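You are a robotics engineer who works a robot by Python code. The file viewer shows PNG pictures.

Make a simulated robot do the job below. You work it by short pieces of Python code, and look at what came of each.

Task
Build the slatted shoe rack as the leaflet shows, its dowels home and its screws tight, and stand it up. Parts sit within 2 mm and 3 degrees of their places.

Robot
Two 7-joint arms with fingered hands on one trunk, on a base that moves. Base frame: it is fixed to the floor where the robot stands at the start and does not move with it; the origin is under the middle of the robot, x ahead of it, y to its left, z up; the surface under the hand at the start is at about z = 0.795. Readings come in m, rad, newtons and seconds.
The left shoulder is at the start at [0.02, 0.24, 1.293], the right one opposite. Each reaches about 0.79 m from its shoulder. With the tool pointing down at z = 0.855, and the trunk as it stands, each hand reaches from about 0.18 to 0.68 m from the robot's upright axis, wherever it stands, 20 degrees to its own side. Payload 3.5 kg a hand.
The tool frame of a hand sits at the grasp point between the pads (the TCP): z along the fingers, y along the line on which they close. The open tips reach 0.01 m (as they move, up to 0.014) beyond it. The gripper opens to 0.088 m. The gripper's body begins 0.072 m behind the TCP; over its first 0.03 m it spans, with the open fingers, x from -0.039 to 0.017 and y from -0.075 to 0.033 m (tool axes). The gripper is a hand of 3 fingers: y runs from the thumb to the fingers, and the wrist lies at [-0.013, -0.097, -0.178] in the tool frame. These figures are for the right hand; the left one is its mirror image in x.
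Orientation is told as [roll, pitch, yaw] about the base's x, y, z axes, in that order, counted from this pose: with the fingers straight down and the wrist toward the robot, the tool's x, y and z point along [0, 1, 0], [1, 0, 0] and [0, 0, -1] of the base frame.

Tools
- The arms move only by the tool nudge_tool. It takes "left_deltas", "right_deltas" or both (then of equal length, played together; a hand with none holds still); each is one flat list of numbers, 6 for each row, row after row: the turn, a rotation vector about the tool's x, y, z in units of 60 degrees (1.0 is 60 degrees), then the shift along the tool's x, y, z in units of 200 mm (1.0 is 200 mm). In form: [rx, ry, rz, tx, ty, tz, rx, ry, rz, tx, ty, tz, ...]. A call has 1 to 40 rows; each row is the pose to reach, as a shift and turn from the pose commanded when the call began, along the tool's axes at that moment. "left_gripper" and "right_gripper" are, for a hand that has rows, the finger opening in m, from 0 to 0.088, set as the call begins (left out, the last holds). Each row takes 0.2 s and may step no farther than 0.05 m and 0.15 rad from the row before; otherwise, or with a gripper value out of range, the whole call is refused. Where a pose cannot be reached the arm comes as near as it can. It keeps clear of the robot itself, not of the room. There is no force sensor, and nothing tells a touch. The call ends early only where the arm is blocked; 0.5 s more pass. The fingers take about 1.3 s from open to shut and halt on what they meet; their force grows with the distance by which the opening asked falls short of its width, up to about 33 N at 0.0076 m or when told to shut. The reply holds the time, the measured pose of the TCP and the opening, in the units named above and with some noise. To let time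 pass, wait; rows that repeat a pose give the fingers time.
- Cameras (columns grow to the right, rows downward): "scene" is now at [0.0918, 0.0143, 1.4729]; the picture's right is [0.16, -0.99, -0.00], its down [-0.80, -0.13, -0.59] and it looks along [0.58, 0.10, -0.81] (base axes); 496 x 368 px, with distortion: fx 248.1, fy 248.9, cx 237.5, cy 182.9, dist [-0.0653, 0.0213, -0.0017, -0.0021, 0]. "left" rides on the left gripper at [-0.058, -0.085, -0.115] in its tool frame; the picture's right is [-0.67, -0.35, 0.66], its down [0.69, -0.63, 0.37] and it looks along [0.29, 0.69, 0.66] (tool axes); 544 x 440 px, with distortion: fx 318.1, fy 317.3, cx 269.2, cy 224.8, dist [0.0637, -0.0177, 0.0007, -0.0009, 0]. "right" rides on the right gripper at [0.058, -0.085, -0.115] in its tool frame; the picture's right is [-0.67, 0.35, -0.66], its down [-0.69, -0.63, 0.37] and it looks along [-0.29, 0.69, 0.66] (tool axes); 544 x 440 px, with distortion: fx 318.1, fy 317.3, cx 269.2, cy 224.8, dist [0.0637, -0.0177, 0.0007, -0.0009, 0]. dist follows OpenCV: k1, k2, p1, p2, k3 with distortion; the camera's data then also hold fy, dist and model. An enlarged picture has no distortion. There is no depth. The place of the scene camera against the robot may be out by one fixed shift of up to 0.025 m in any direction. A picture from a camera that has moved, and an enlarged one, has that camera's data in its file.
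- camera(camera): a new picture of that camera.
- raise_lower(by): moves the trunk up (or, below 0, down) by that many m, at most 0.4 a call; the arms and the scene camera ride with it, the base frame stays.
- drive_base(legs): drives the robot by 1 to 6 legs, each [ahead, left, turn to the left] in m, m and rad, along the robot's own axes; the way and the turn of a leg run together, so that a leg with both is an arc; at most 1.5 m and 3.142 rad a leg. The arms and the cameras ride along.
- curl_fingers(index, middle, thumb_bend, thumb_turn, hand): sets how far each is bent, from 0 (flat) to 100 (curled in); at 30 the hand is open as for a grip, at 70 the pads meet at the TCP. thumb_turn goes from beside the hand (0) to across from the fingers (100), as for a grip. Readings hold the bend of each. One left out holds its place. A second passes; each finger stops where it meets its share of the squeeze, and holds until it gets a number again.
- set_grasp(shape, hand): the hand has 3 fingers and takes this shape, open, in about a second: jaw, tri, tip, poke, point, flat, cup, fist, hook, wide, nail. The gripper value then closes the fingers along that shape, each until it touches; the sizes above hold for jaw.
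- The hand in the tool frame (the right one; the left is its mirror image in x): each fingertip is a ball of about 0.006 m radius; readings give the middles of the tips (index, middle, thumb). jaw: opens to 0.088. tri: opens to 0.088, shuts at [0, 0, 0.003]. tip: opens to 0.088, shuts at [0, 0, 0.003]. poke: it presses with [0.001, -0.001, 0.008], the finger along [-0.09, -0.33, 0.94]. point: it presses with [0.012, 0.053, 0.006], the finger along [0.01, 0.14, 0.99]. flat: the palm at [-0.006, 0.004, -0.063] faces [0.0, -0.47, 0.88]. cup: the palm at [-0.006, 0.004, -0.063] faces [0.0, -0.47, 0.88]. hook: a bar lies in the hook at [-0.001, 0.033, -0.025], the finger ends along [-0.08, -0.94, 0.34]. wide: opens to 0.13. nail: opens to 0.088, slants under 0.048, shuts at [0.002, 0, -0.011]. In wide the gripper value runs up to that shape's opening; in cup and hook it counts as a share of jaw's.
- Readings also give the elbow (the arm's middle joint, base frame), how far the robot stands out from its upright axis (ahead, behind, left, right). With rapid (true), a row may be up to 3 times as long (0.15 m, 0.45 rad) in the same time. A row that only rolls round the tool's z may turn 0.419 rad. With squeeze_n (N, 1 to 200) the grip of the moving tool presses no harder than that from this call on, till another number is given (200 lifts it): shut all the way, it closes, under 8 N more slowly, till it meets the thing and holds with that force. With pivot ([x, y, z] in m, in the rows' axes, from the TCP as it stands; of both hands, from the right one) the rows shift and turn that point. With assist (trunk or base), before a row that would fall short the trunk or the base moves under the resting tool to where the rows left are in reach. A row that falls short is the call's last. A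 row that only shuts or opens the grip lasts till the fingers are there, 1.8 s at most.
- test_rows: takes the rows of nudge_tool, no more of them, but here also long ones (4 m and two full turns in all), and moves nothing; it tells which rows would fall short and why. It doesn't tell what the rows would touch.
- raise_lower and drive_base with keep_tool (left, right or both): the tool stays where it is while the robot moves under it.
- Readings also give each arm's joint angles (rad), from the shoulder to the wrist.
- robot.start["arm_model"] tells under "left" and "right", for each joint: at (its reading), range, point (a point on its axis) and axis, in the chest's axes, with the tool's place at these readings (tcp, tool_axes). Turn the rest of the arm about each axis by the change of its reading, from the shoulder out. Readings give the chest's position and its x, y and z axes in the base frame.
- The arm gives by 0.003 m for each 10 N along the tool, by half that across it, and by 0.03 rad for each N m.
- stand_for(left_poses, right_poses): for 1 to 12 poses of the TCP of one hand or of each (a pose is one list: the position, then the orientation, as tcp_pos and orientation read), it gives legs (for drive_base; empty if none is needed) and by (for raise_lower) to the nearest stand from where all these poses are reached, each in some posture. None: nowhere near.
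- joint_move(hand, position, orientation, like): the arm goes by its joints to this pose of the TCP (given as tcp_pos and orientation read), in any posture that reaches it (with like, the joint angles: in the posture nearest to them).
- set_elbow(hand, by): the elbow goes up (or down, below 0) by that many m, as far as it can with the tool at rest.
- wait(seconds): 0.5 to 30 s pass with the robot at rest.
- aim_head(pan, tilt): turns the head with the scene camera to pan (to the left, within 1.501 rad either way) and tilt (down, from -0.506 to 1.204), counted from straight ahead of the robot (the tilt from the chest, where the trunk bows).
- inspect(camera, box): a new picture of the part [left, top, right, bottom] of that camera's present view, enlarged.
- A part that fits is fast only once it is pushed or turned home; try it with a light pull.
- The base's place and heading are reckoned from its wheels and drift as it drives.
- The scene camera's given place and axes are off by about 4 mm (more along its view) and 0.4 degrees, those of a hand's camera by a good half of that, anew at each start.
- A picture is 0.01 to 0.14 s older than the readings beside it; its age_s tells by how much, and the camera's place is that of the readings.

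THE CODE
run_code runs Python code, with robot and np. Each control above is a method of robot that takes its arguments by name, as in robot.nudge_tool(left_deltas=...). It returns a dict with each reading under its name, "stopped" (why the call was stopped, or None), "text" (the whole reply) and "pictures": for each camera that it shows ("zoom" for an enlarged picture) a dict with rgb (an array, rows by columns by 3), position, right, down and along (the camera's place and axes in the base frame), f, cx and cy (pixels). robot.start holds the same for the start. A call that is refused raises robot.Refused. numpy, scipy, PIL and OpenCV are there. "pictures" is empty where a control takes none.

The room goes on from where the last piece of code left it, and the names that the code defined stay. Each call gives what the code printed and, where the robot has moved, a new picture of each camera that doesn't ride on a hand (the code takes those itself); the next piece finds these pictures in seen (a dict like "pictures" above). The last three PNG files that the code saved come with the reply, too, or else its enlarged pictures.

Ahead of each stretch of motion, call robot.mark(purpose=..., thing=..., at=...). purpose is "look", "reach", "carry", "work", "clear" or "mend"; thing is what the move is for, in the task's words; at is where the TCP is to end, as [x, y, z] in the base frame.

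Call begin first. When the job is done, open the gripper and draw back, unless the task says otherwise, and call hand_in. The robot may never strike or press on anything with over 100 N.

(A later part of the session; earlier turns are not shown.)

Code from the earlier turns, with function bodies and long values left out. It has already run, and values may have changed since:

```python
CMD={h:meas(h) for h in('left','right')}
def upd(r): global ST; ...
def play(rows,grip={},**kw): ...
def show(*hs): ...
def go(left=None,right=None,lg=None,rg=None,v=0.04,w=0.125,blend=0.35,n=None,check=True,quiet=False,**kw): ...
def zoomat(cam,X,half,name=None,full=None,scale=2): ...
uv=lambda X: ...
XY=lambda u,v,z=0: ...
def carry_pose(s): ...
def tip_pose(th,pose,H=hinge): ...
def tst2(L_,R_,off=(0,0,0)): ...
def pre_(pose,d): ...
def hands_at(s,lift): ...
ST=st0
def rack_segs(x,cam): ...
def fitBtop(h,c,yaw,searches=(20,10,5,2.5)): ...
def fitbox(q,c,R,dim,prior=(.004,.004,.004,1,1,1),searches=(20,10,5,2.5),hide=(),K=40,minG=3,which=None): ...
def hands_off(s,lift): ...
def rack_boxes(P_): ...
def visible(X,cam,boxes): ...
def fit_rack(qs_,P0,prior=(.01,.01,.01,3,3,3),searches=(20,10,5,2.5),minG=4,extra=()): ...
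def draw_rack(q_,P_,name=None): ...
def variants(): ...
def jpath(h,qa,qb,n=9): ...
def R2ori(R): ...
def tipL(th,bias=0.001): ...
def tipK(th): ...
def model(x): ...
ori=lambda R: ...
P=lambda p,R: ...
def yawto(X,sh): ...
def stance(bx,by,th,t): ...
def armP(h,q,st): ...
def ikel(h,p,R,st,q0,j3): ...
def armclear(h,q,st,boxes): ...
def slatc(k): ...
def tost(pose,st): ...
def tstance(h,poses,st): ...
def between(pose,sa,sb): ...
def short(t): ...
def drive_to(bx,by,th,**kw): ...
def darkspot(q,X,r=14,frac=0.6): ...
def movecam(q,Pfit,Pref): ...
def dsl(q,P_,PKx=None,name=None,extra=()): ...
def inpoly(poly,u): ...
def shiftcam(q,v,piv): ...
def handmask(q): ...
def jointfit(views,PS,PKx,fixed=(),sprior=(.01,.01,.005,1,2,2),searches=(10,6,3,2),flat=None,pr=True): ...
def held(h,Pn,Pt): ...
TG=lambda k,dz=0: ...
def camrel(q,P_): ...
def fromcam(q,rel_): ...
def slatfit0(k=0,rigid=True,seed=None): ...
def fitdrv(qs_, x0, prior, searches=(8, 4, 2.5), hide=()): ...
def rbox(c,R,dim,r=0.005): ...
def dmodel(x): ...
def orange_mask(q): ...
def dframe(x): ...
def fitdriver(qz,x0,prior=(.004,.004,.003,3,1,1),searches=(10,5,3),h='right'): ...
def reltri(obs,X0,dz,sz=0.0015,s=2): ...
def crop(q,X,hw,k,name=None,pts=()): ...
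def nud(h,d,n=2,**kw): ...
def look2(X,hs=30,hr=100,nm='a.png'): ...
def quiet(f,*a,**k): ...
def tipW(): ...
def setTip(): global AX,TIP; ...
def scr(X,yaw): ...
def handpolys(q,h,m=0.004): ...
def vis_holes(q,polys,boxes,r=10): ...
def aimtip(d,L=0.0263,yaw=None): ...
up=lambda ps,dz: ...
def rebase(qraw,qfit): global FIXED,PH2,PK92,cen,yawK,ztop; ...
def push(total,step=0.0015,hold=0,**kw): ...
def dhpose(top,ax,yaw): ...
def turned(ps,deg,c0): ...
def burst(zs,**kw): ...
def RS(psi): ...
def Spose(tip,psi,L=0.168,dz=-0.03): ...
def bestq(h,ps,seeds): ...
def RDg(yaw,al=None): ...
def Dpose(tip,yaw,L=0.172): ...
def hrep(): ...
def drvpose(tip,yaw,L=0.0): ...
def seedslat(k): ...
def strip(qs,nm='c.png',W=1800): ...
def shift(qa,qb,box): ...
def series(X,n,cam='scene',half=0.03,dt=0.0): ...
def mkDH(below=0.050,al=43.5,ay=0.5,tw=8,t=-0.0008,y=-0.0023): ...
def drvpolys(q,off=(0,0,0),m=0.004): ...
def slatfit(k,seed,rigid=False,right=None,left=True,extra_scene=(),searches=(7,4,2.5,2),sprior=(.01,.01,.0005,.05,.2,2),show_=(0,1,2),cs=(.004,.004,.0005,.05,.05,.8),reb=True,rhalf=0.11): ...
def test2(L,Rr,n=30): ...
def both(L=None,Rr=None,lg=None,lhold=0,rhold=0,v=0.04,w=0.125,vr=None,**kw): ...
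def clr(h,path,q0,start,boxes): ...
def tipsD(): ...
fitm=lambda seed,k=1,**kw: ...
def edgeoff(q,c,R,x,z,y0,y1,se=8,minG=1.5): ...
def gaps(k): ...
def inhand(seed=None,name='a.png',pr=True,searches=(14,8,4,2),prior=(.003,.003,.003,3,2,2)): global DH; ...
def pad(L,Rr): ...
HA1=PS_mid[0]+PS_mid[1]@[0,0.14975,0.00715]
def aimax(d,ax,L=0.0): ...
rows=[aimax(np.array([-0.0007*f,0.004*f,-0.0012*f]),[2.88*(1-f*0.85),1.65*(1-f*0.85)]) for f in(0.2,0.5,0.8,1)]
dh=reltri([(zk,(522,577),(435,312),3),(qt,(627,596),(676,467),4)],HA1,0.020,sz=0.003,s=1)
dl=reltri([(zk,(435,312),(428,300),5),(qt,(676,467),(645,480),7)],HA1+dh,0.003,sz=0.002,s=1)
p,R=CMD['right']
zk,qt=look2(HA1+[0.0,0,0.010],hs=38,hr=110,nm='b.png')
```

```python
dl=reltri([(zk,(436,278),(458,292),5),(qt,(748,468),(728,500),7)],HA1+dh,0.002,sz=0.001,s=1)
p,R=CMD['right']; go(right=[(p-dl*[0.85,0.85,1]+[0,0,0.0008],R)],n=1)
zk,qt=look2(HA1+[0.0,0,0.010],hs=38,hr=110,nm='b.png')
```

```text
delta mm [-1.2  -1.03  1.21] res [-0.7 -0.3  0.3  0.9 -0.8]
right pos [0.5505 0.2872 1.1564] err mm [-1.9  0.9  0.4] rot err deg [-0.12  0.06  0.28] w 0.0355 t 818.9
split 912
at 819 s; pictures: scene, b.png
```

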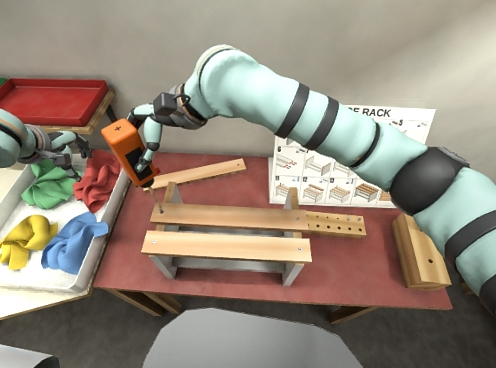

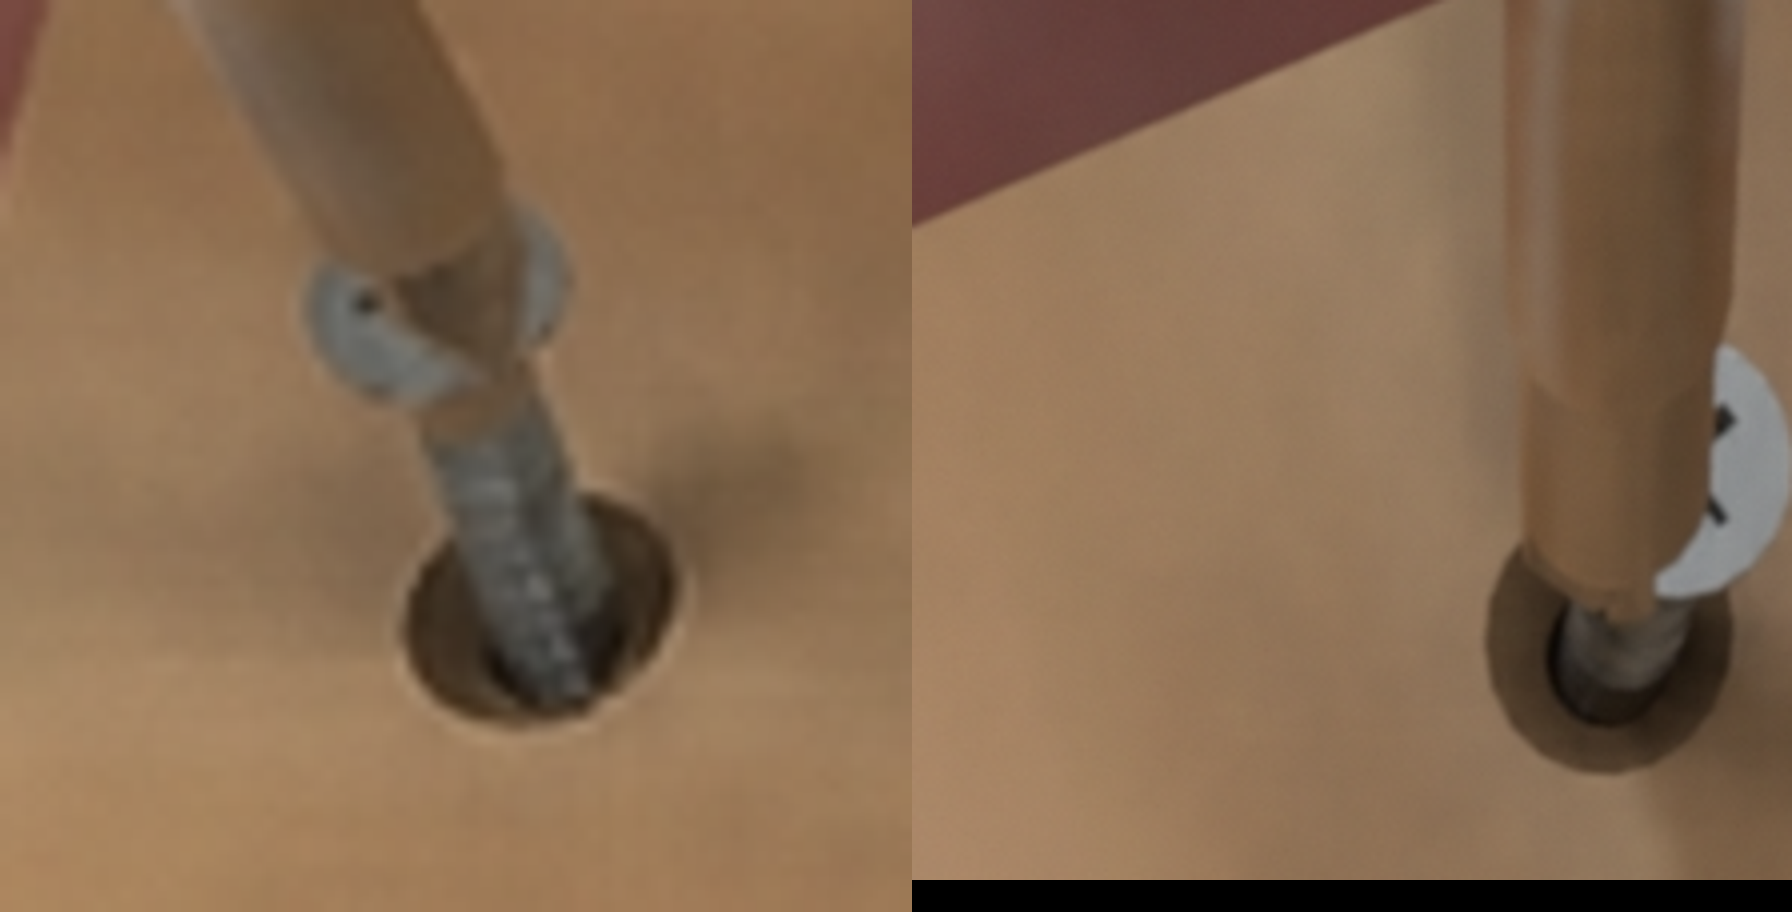

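```python
print(ST['right_fingertips'],ST['right_bend'])
q=inhand(); hrep(); tipsD()
zk,qt=look2(HA1+[0.0,0,0.010],hs=38,hr=110,nm='b.png')
```

```text
[[0.0038, 0.022, 0.003], [-0.0095, 0.0234, 0.003], [0.0042, -0.0277, 0.0032]] [55.0, 55.0, 54.0, 98.0]
  inliers [[(133, 134), (44, 54)]]
818.9 pinch below top 65.7 off t,y [-2.3 -3.6] alpha 42.21 ay -1.97 twist -0.2 tip [-108.6   -9.   118.2] world tilt [-0.82 -1.71]
tips in driver frame (normal, sideways, along) mm [[25.4, 5.9, -61.7], [27.2, -3.9, -70.6], [-24.2, 6.2, -63.3]]
split 912
at 819 s; pictures: a.png, b.png
```

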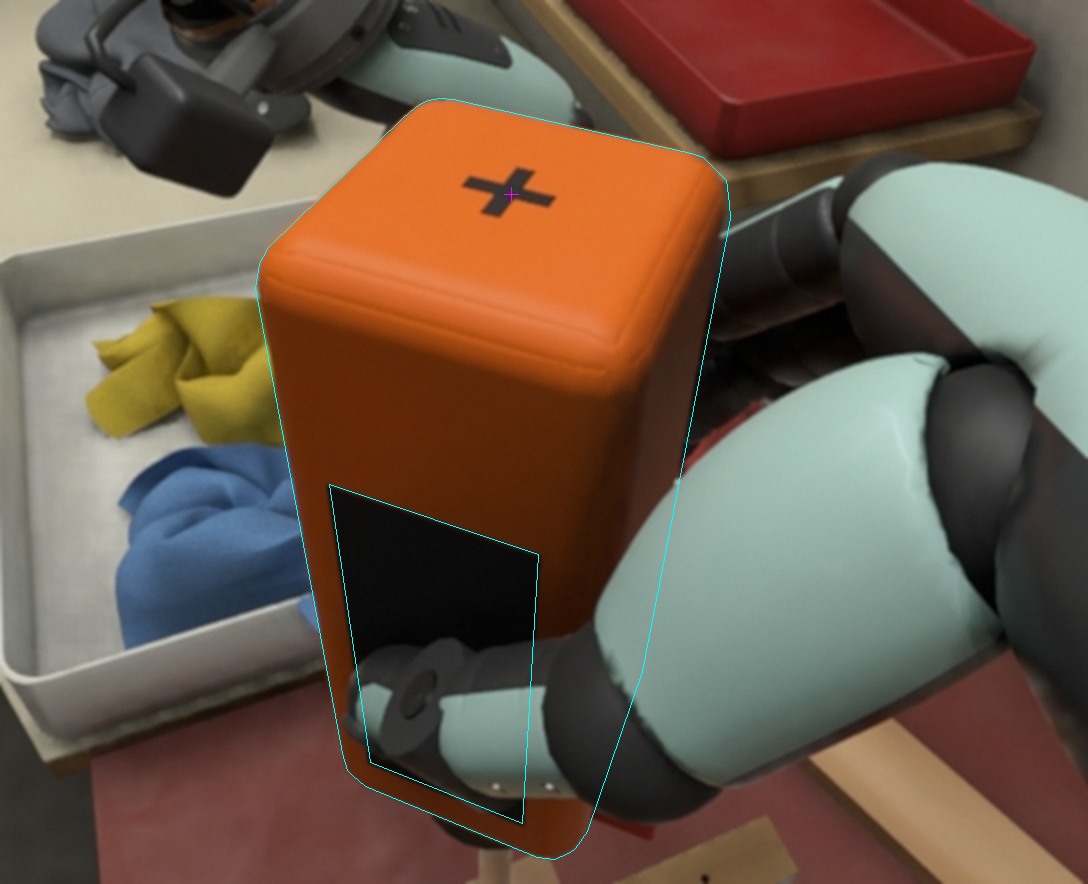

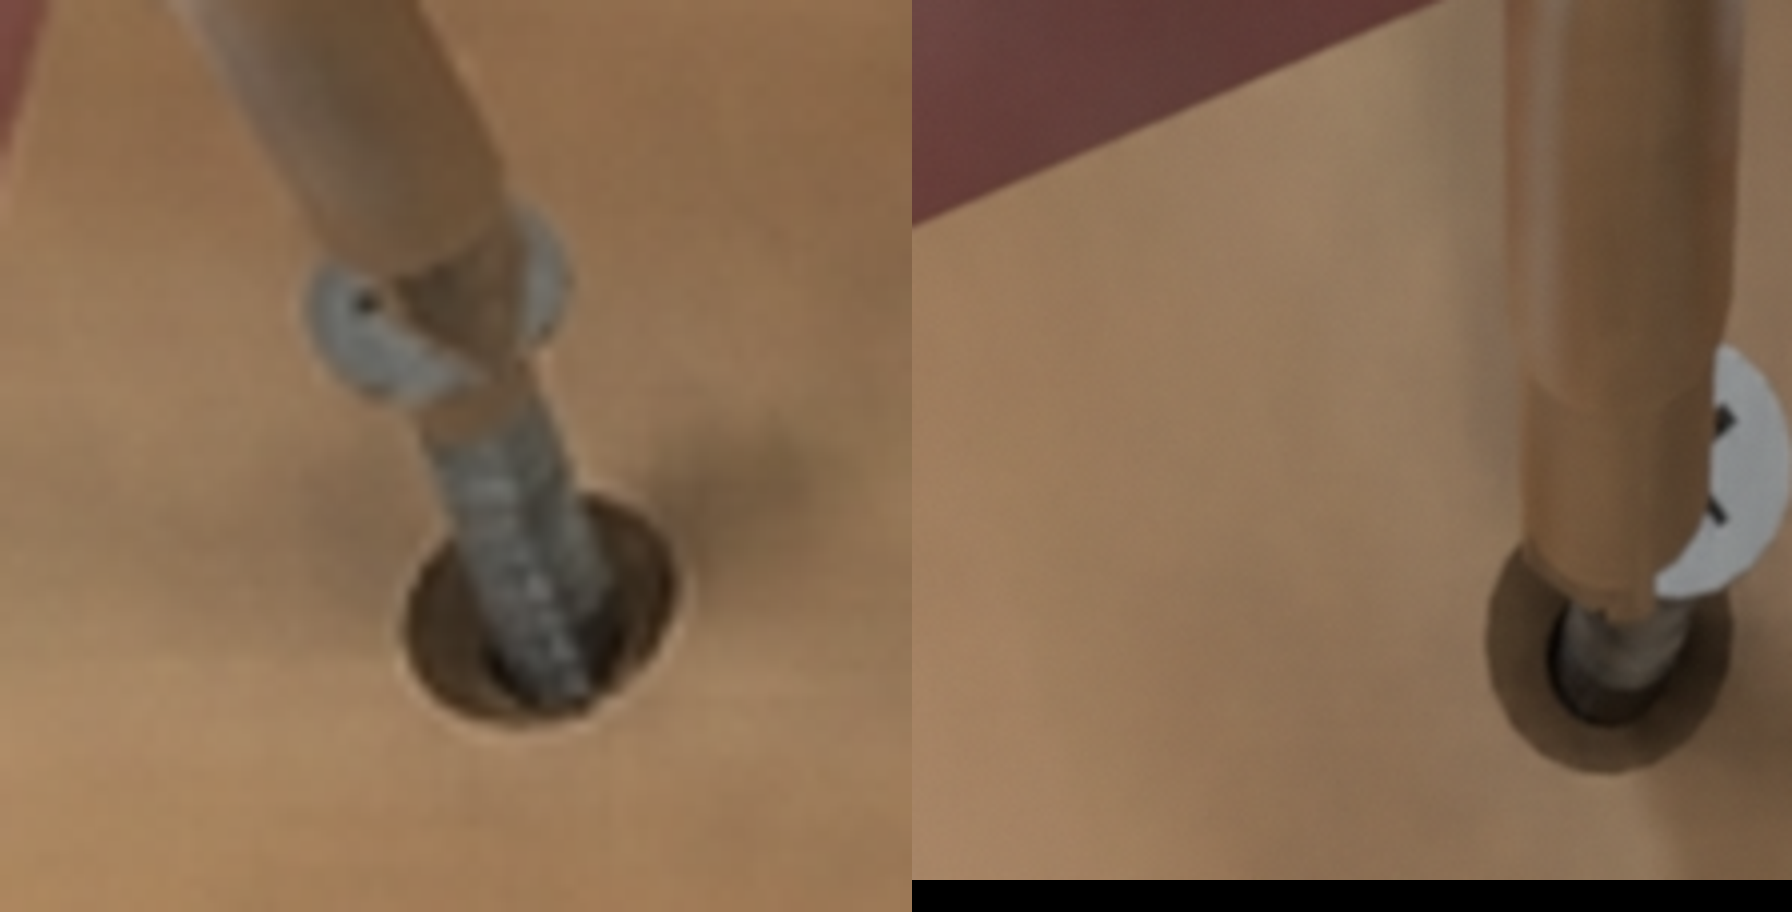

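```python
ims=[]
for i in range(4):
    upd(robot.wait(seconds=0.5)); q=quiet(inhand) if False else inhand(); hrep(); print(ST['right_fingertips'][2],ST['right_bend'])
    ims.append(crop(zoomat('scene',HA1+[0,0,0.012],0.03),HA1+[0,0,0.012],38,6))
strip(ims,'b.png')
```

```text
inliers [[(133, 137), (53, 53)]]
819.4 pinch below top 65.7 off t,y [-2.3 -3.6] alpha 42.31 ay -2.06 twist -0.5 tip [-108.8   -9.3  118. ] world tilt [-0.82 -1.85]
[0.0042, -0.0277, 0.0032] [55.0, 55.0, 54.0, 98.0]
  inliers [[(131, 138), (53, 53)]]
819.9 pinch below top 65.5 off t,y [-2.5 -3.5] alpha 42.46 ay -1.56 twist 0.1 tip [-109.4   -7.8  117.8] world tilt [-0.35 -1.65]
[0.003, -0.027, 0.0027] [55.0, 55.0, 54.0, 98.0]
  inliers [[(129, 133), (54, 54)]]
820.4 pinch below top 65.5 off t,y [-2.5 -3.6] alpha 42.42 ay -1.58 twist 0.2 tip [-109.3   -7.9  117.8] world tilt [-0.38 -1.63]
[0.003, -0.027, 0.0027] [55.0, 55.0, 54.0, 98.0]
  inliers [[(131, 134), (52, 52)]]
821.0 pinch below top 65.5 off t,y [-2.5 -3.5] alpha 42.44 ay -1.57 twist 0.1 tip [-109.4   -7.9  117.8] world tilt [-0.36 -1.63]
[0.003, -0.027, 0.0027] [55.0, 55.0, 54.0, 98.0]
at 821 s; pictures: scene, a.png, b.png
```

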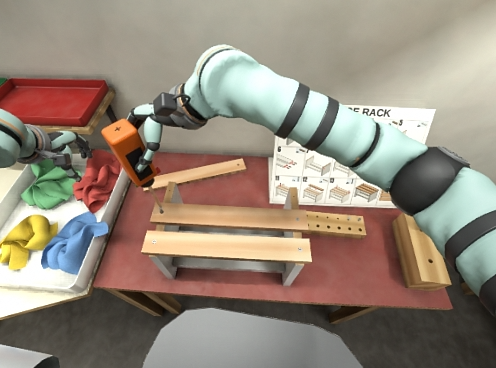

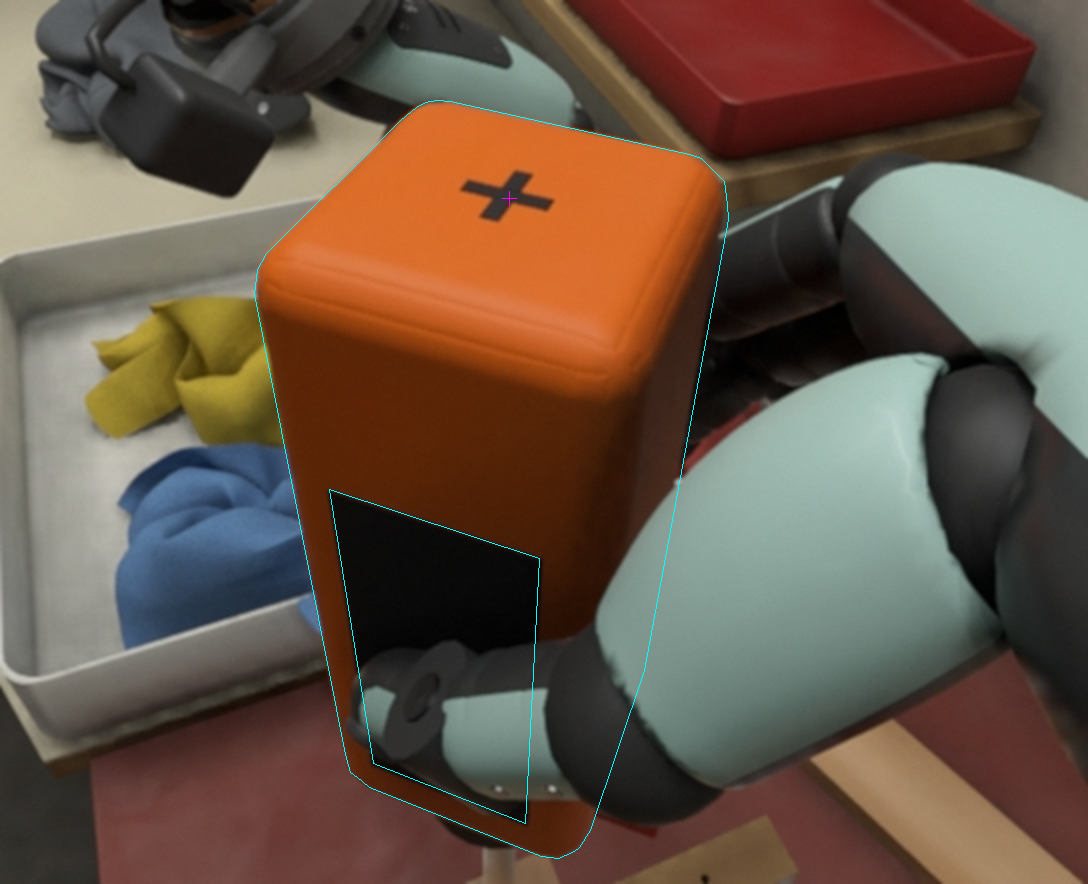

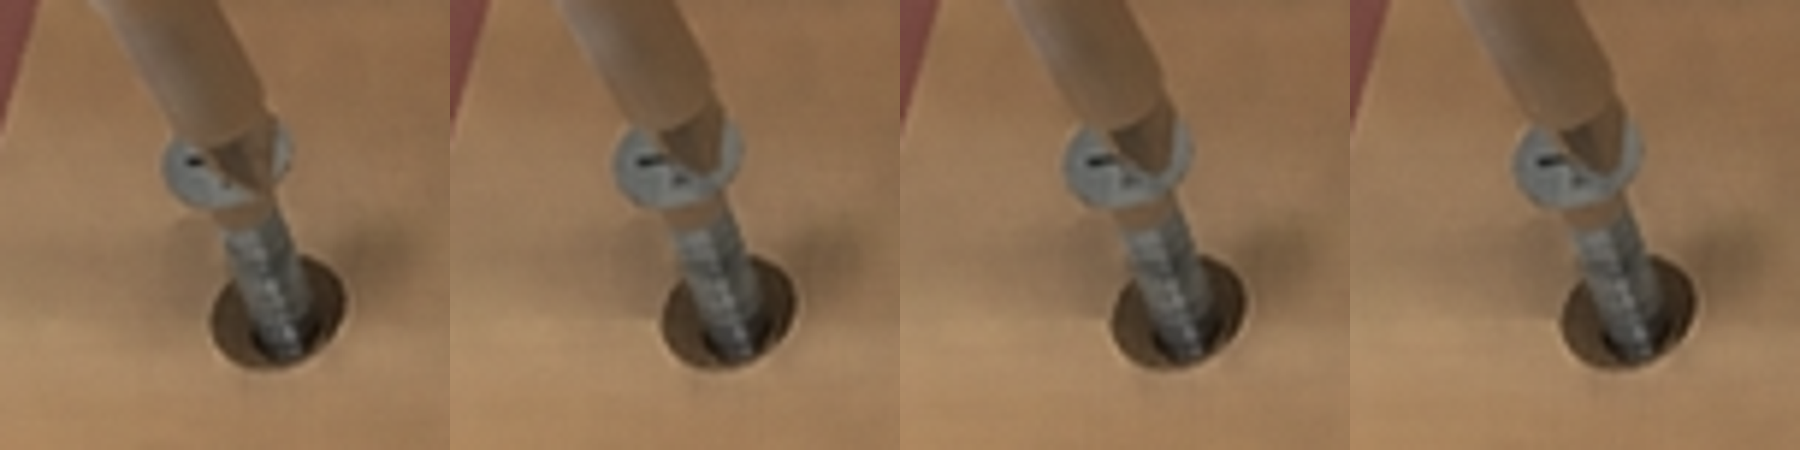

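```python
zk,qt=look2(HA1+[0.002,-0.001,0.014],hs=38,hr=110,nm='b.png')
```

```text
split 912
at 821 s; pictures: b.png
```

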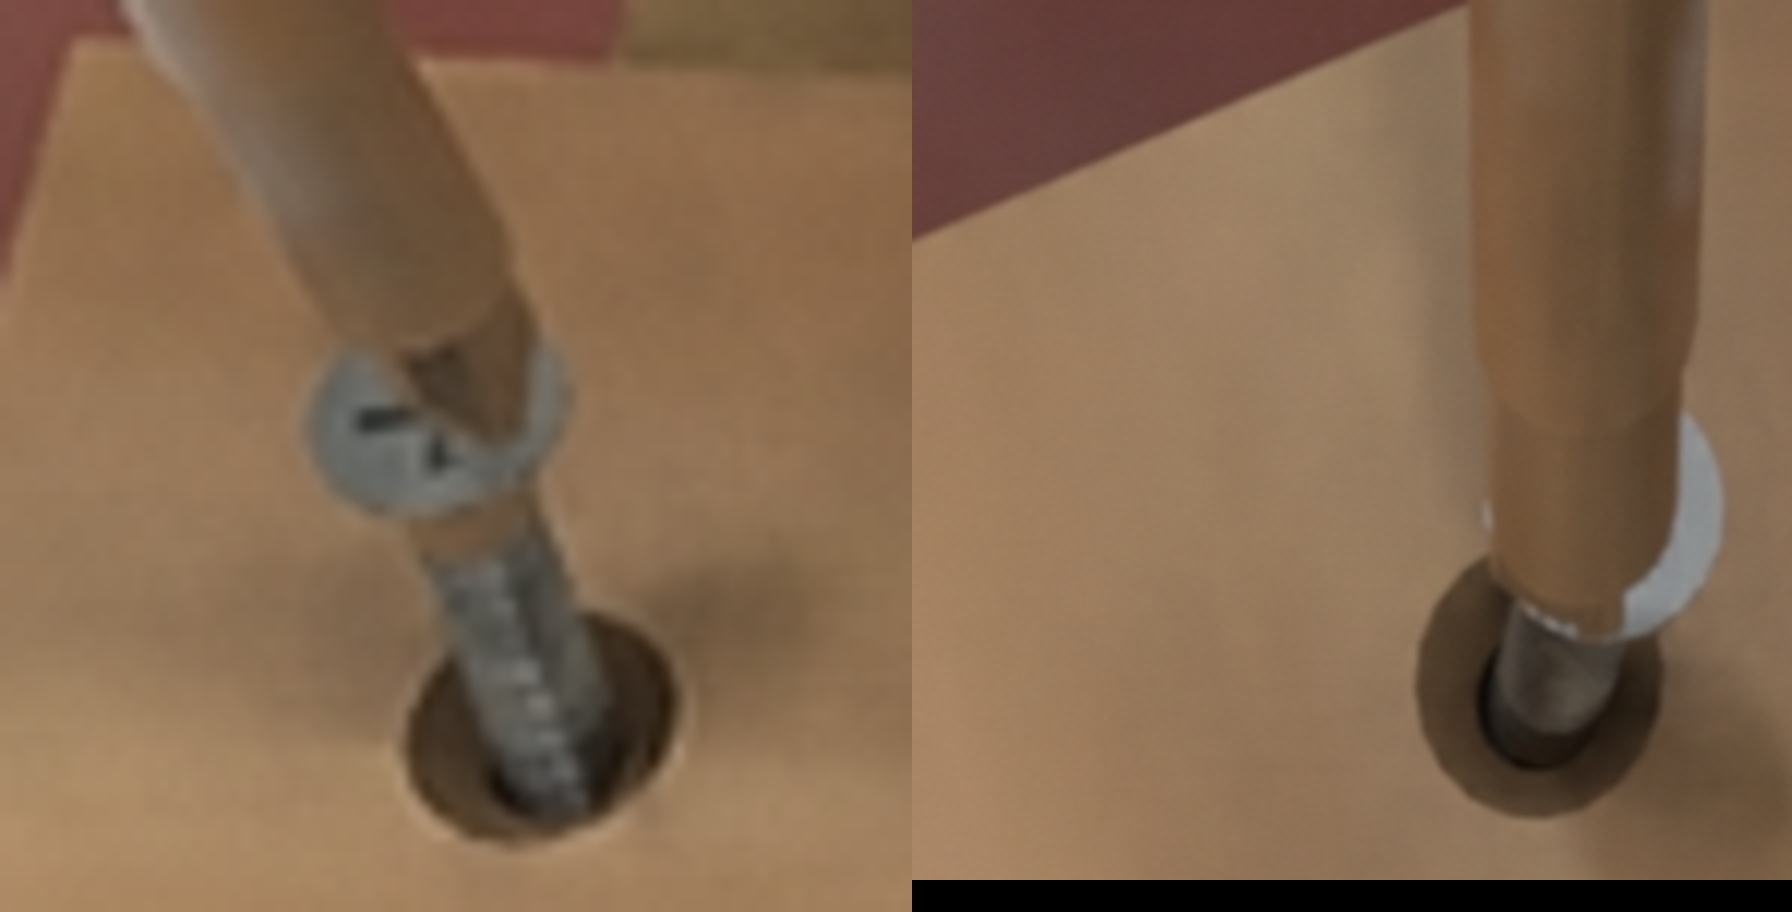

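```python
dl=reltri([(zk,(437,406),(500,437),5),(qt,(692,512),(668,595),8)],HA1+dh,0.0015,sz=0.001,s=1)
p,R=CMD['right']; go(right=[(p-dl*[0.9,0.9,1]+[0,0,0.0012],R)],n=2)
zk,qt=look2(HA1+[0.002,-0.001,0.014],hs=38,hr=110,nm='b.png'); q=inhand(); hrep()
```

```text
delta mm [-1.9  -2.35  1.2 ] res [-0.8 -0.1  0.7  1.  -0.3]
right pos [0.5513 0.2903 1.1551] err mm [-2.8  1.8 -0.9] rot err deg [0.04 0.05 0.33] w 0.0355 t 821.7
split 912
  inliers [[(133, 134), (51, 51)]]
821.7 pinch below top 65.5 off t,y [-2.4 -3.5] alpha 42.41 ay -1.53 twist 0.1 tip [-109.3   -7.7  117.9] world tilt [-0.36 -1.59]
at 822 s; pictures: scene, b.png, a.png
```

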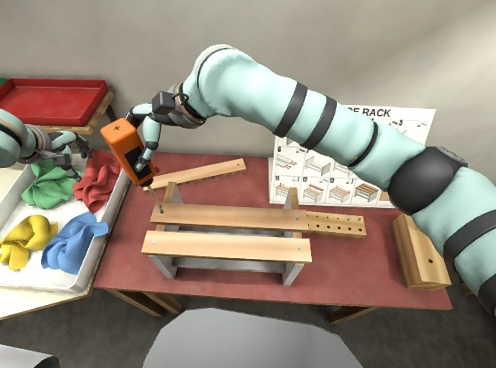

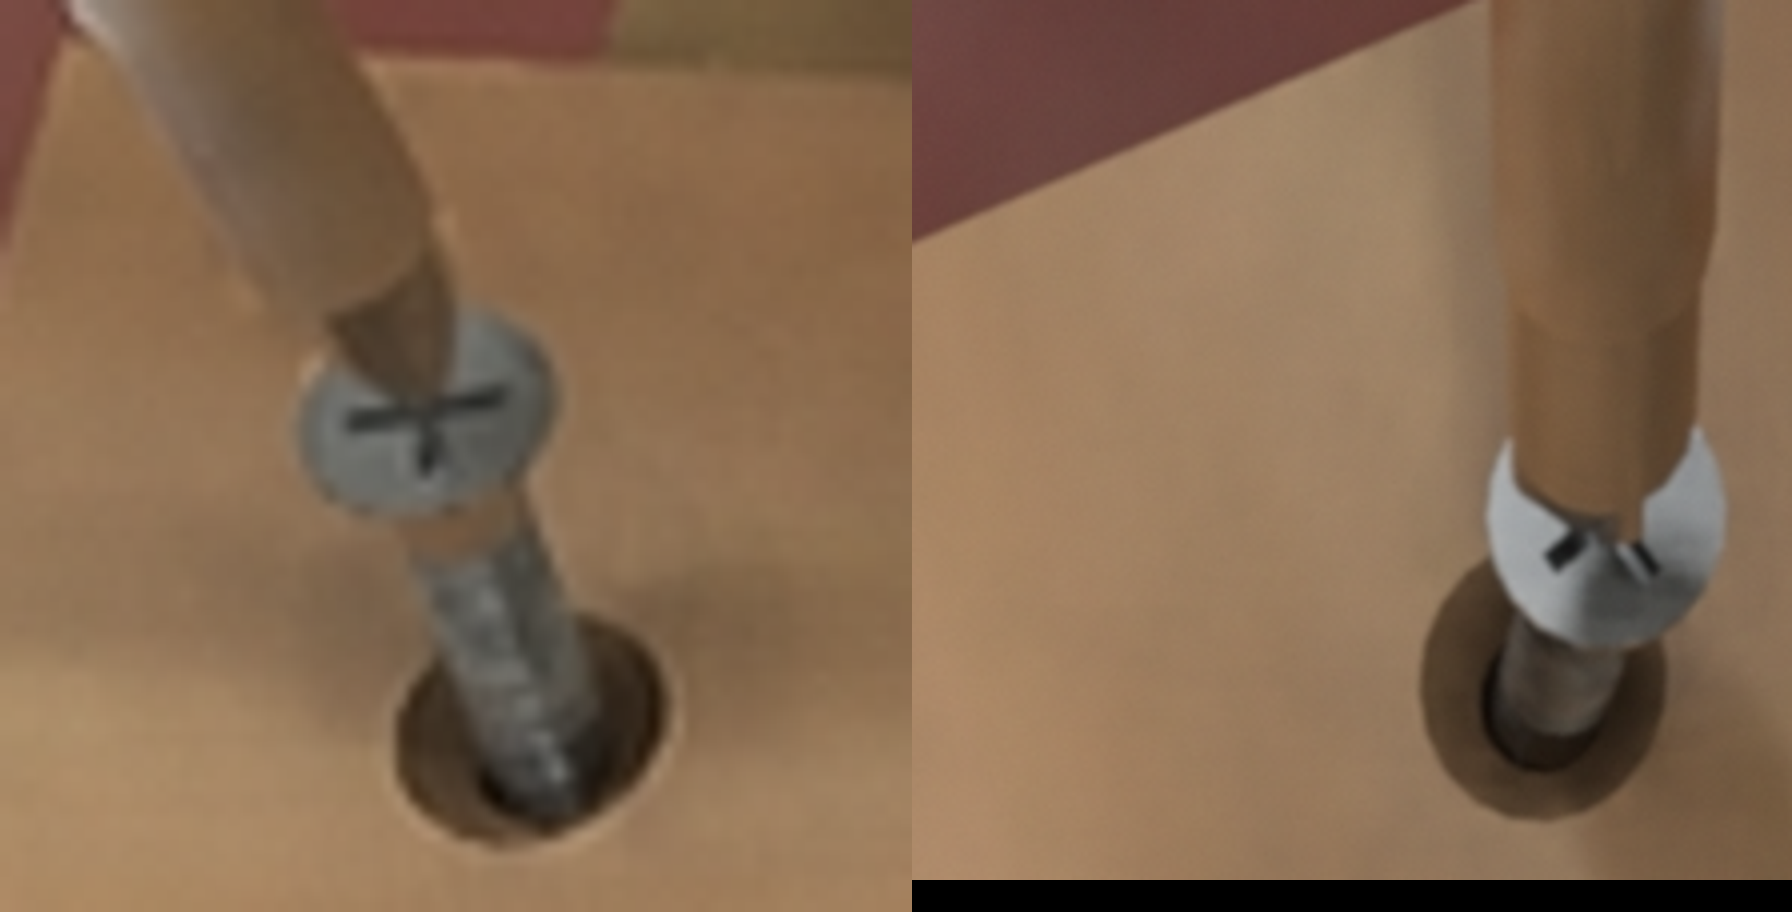

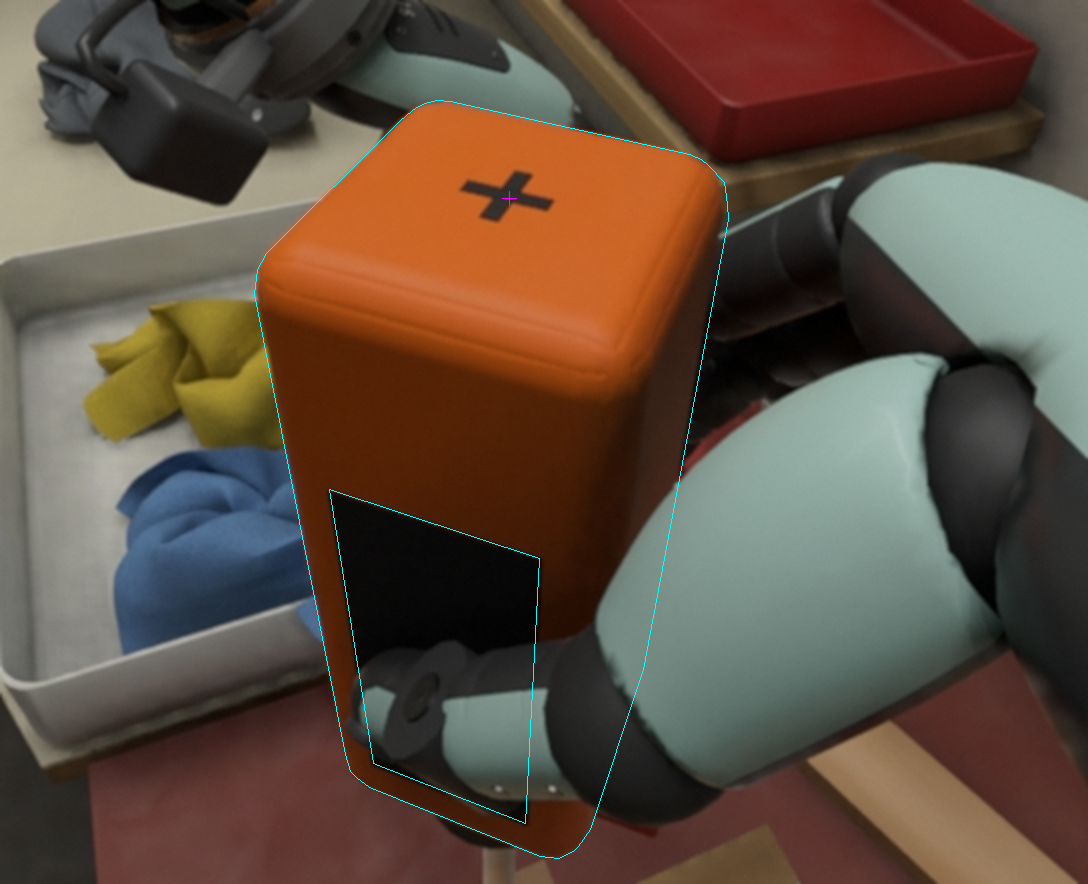

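```python
p,R=CMD['right']
rows=[(p-[0,0,0.002],R),(p-[0,0,0.004],R)]+[aimax(np.array([-0.002*f,0.0005*f,-0.0045]),[-0.36*(1-f),-1.59*(1-f)]) for f in(0.1,0.6,1)]
play({'right':rows}); show('right')
zk,qt=look2(HA1+[0.0,0,0.010],hs=38,hr=110,nm='b.png'); q=inhand(); hrep()
```

```text
right pos [0.5493 0.2835 1.1526] err mm [-1.8 -1.   0.9] rot err deg [0.   0.43 0.24] w 0.0355 t 823.2
split 912
  inliers [[(125, 128), (48, 48)]]
823.2 pinch below top 65.3 off t,y [-3.  -3.3] alpha 42.58 ay -0.46 twist 1.5 tip [-110.2   -4.6  117.5] world tilt [0.93 0.55]
at 823 s; pictures: scene, b.png, a.png
```

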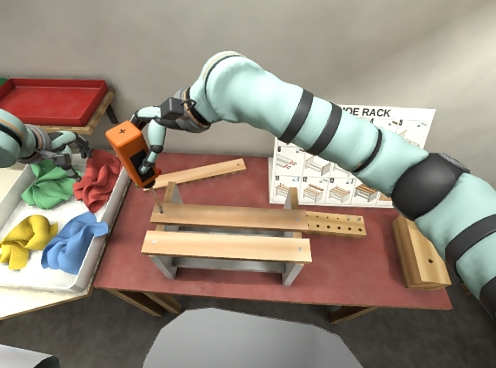

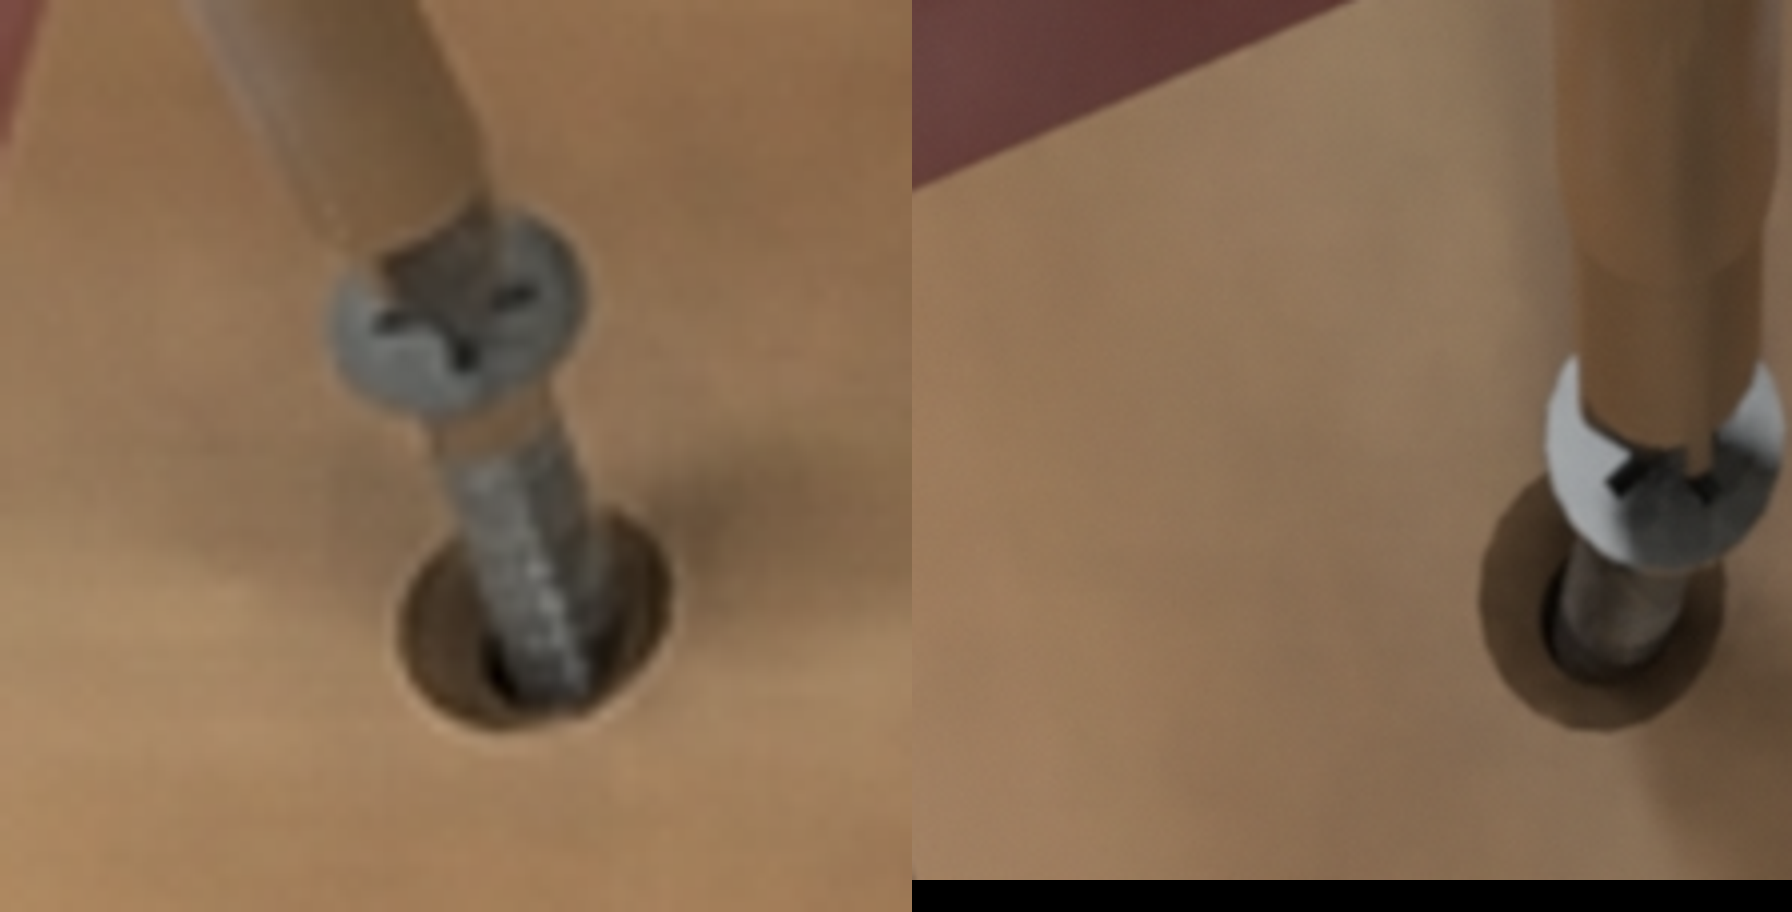

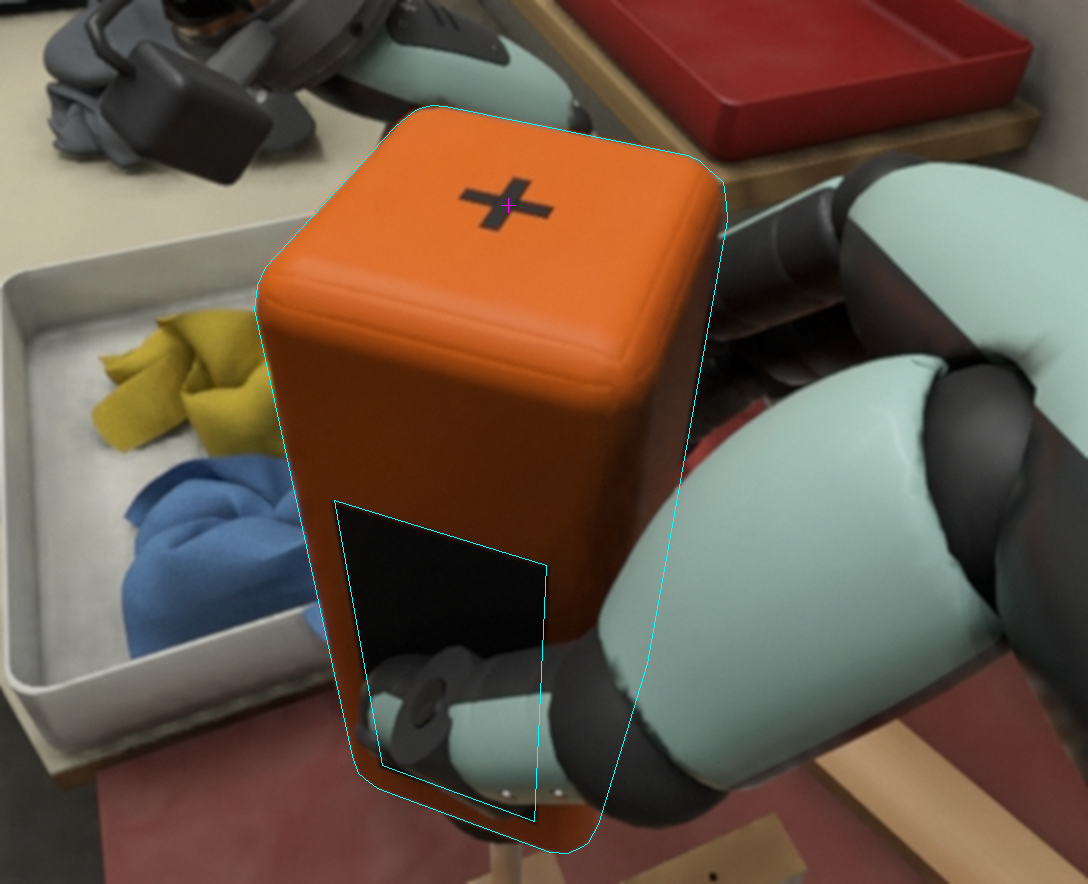

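```python
dh=reltri([(zk,(535,620),(457,308),3),(qt,(690,598),(752,440),5)],HA1,0.016,sz=0.0015,s=1)
p,R=CMD['right']; d=-np.r_[dh[:2]+[0.0005,0],0]
play({'right':[(p+d*f-[0,0,z],R) for f,z in((0.3,0.001),(0.8,0.0015),(1,0.0015))]}); show('right')
zk,qt=look2(HA1+[0.0,0,0.010],hs=38,hr=110,nm='b.png'); q=inhand(); hrep()
```

```text
delta mm [ 1.41 -1.57 16.8 ] res [-0.3  0.1  0.4  0.3  0.5]
right pos [0.5476 0.2862 1.152 ] err mm [-1.6  0.1  1.8] rot err deg [0.   0.43 0.24] w 0.0355 t 824.1
split 912
  inliers [[(124, 128), (49, 49)]]
824.1 pinch below top 66.0 off t,y [-2.8 -3.6] alpha 43.71 ay -0.73 twist 0.1 tip [-111.8   -5.6  114.9] world tilt [ 1.45 -0.49]
at 824 s; pictures: scene, b.png, a.png
```

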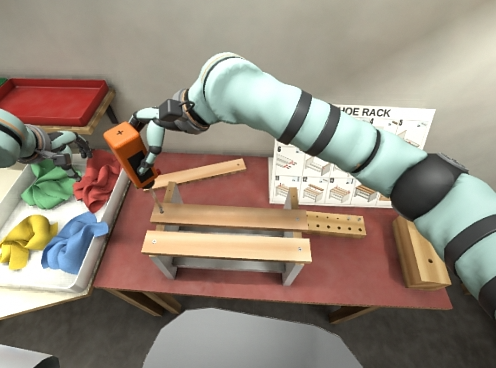

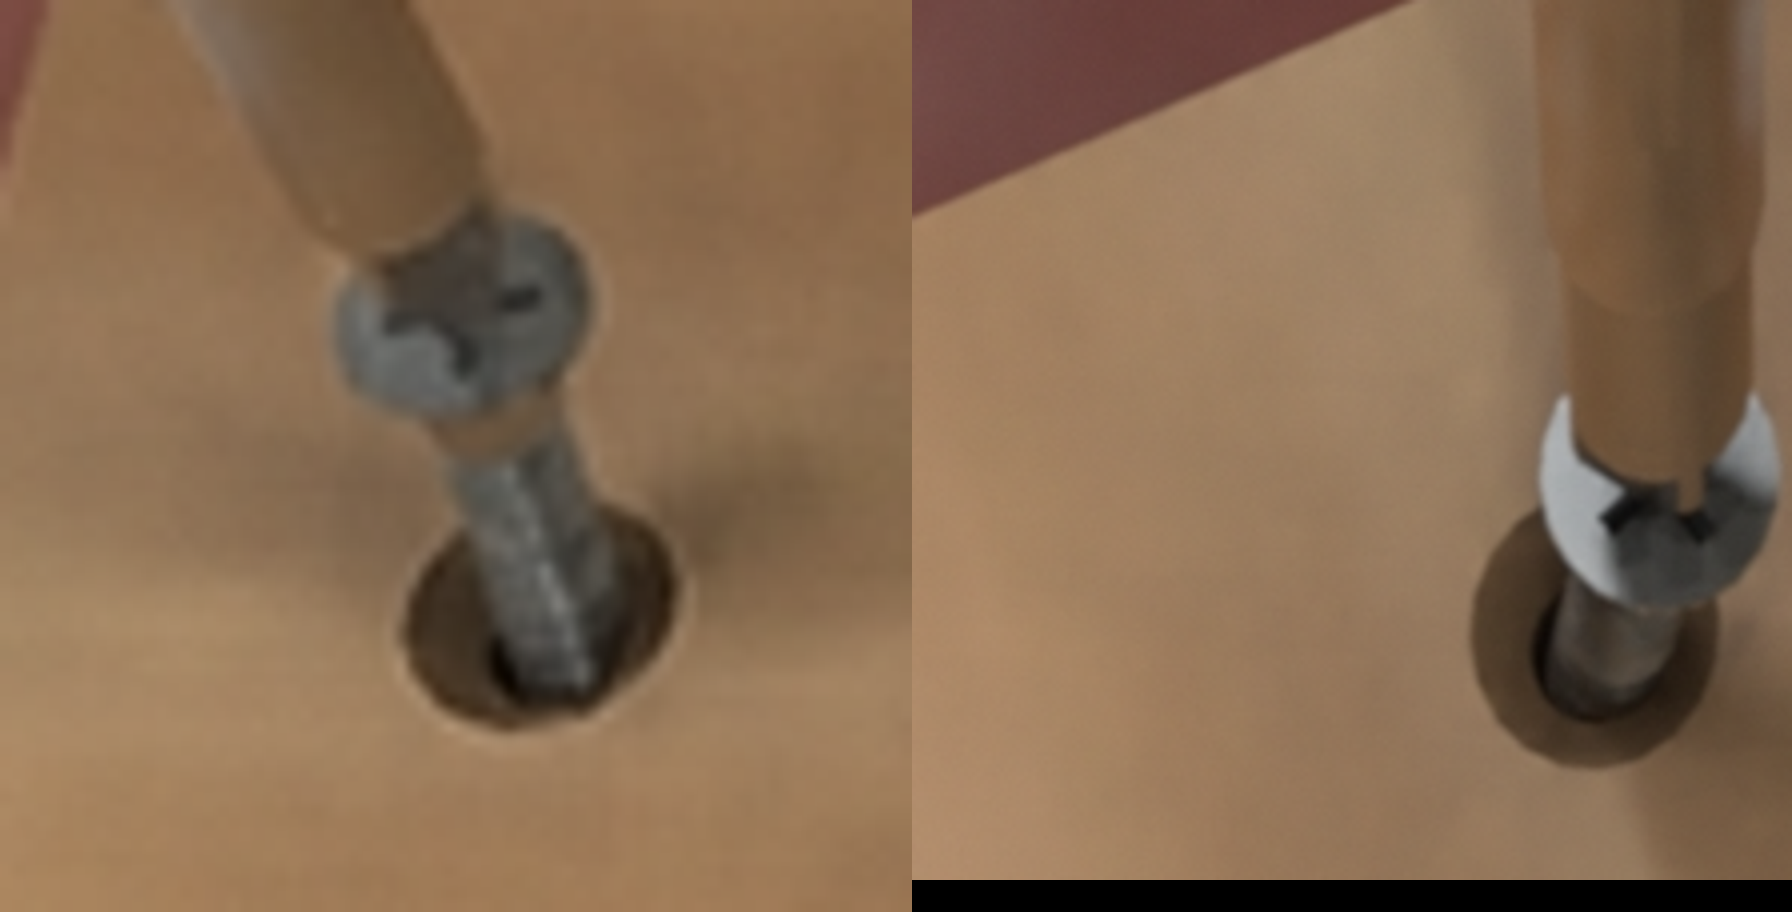

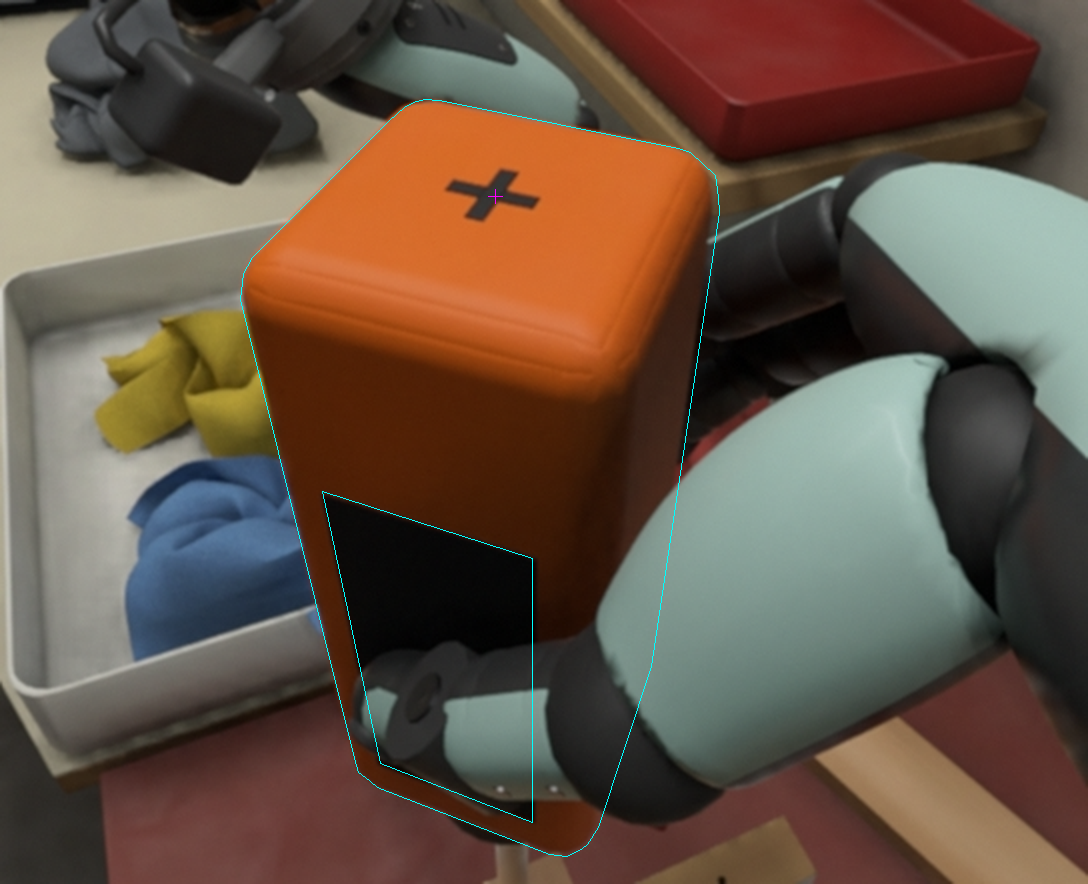

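```python
rows=[aimax(np.array([-0.001*f,0.001*f,0.0012*min(1,2*f)]),[1.45-2.9*f,-0.49+2.0*f]) for f in(0.25,0.6,0.9,1)]
play({'right':rows}); show('right')
zk,qt=look2(HA1+[0.0,0,0.010],hs=38,hr=110,nm='b.png'); q=inhand(); hrep()
```

```text
right pos [0.5528 0.2822 1.1524] err mm [-3.5  0.7  1.1] rot err deg [-0.18  0.1   0.27] w 0.0355 t 825.1
split 912
  inliers [[(126, 129), (46, 49)]]
825.1 pinch below top 65.6 off t,y [-2.8 -3.5] alpha 43.91 ay -0.63 twist 0.6 tip [-112.5   -5.2  114.8] world tilt [-1.24  1.42]
at 825 s; pictures: scene, b.png, a.png
```

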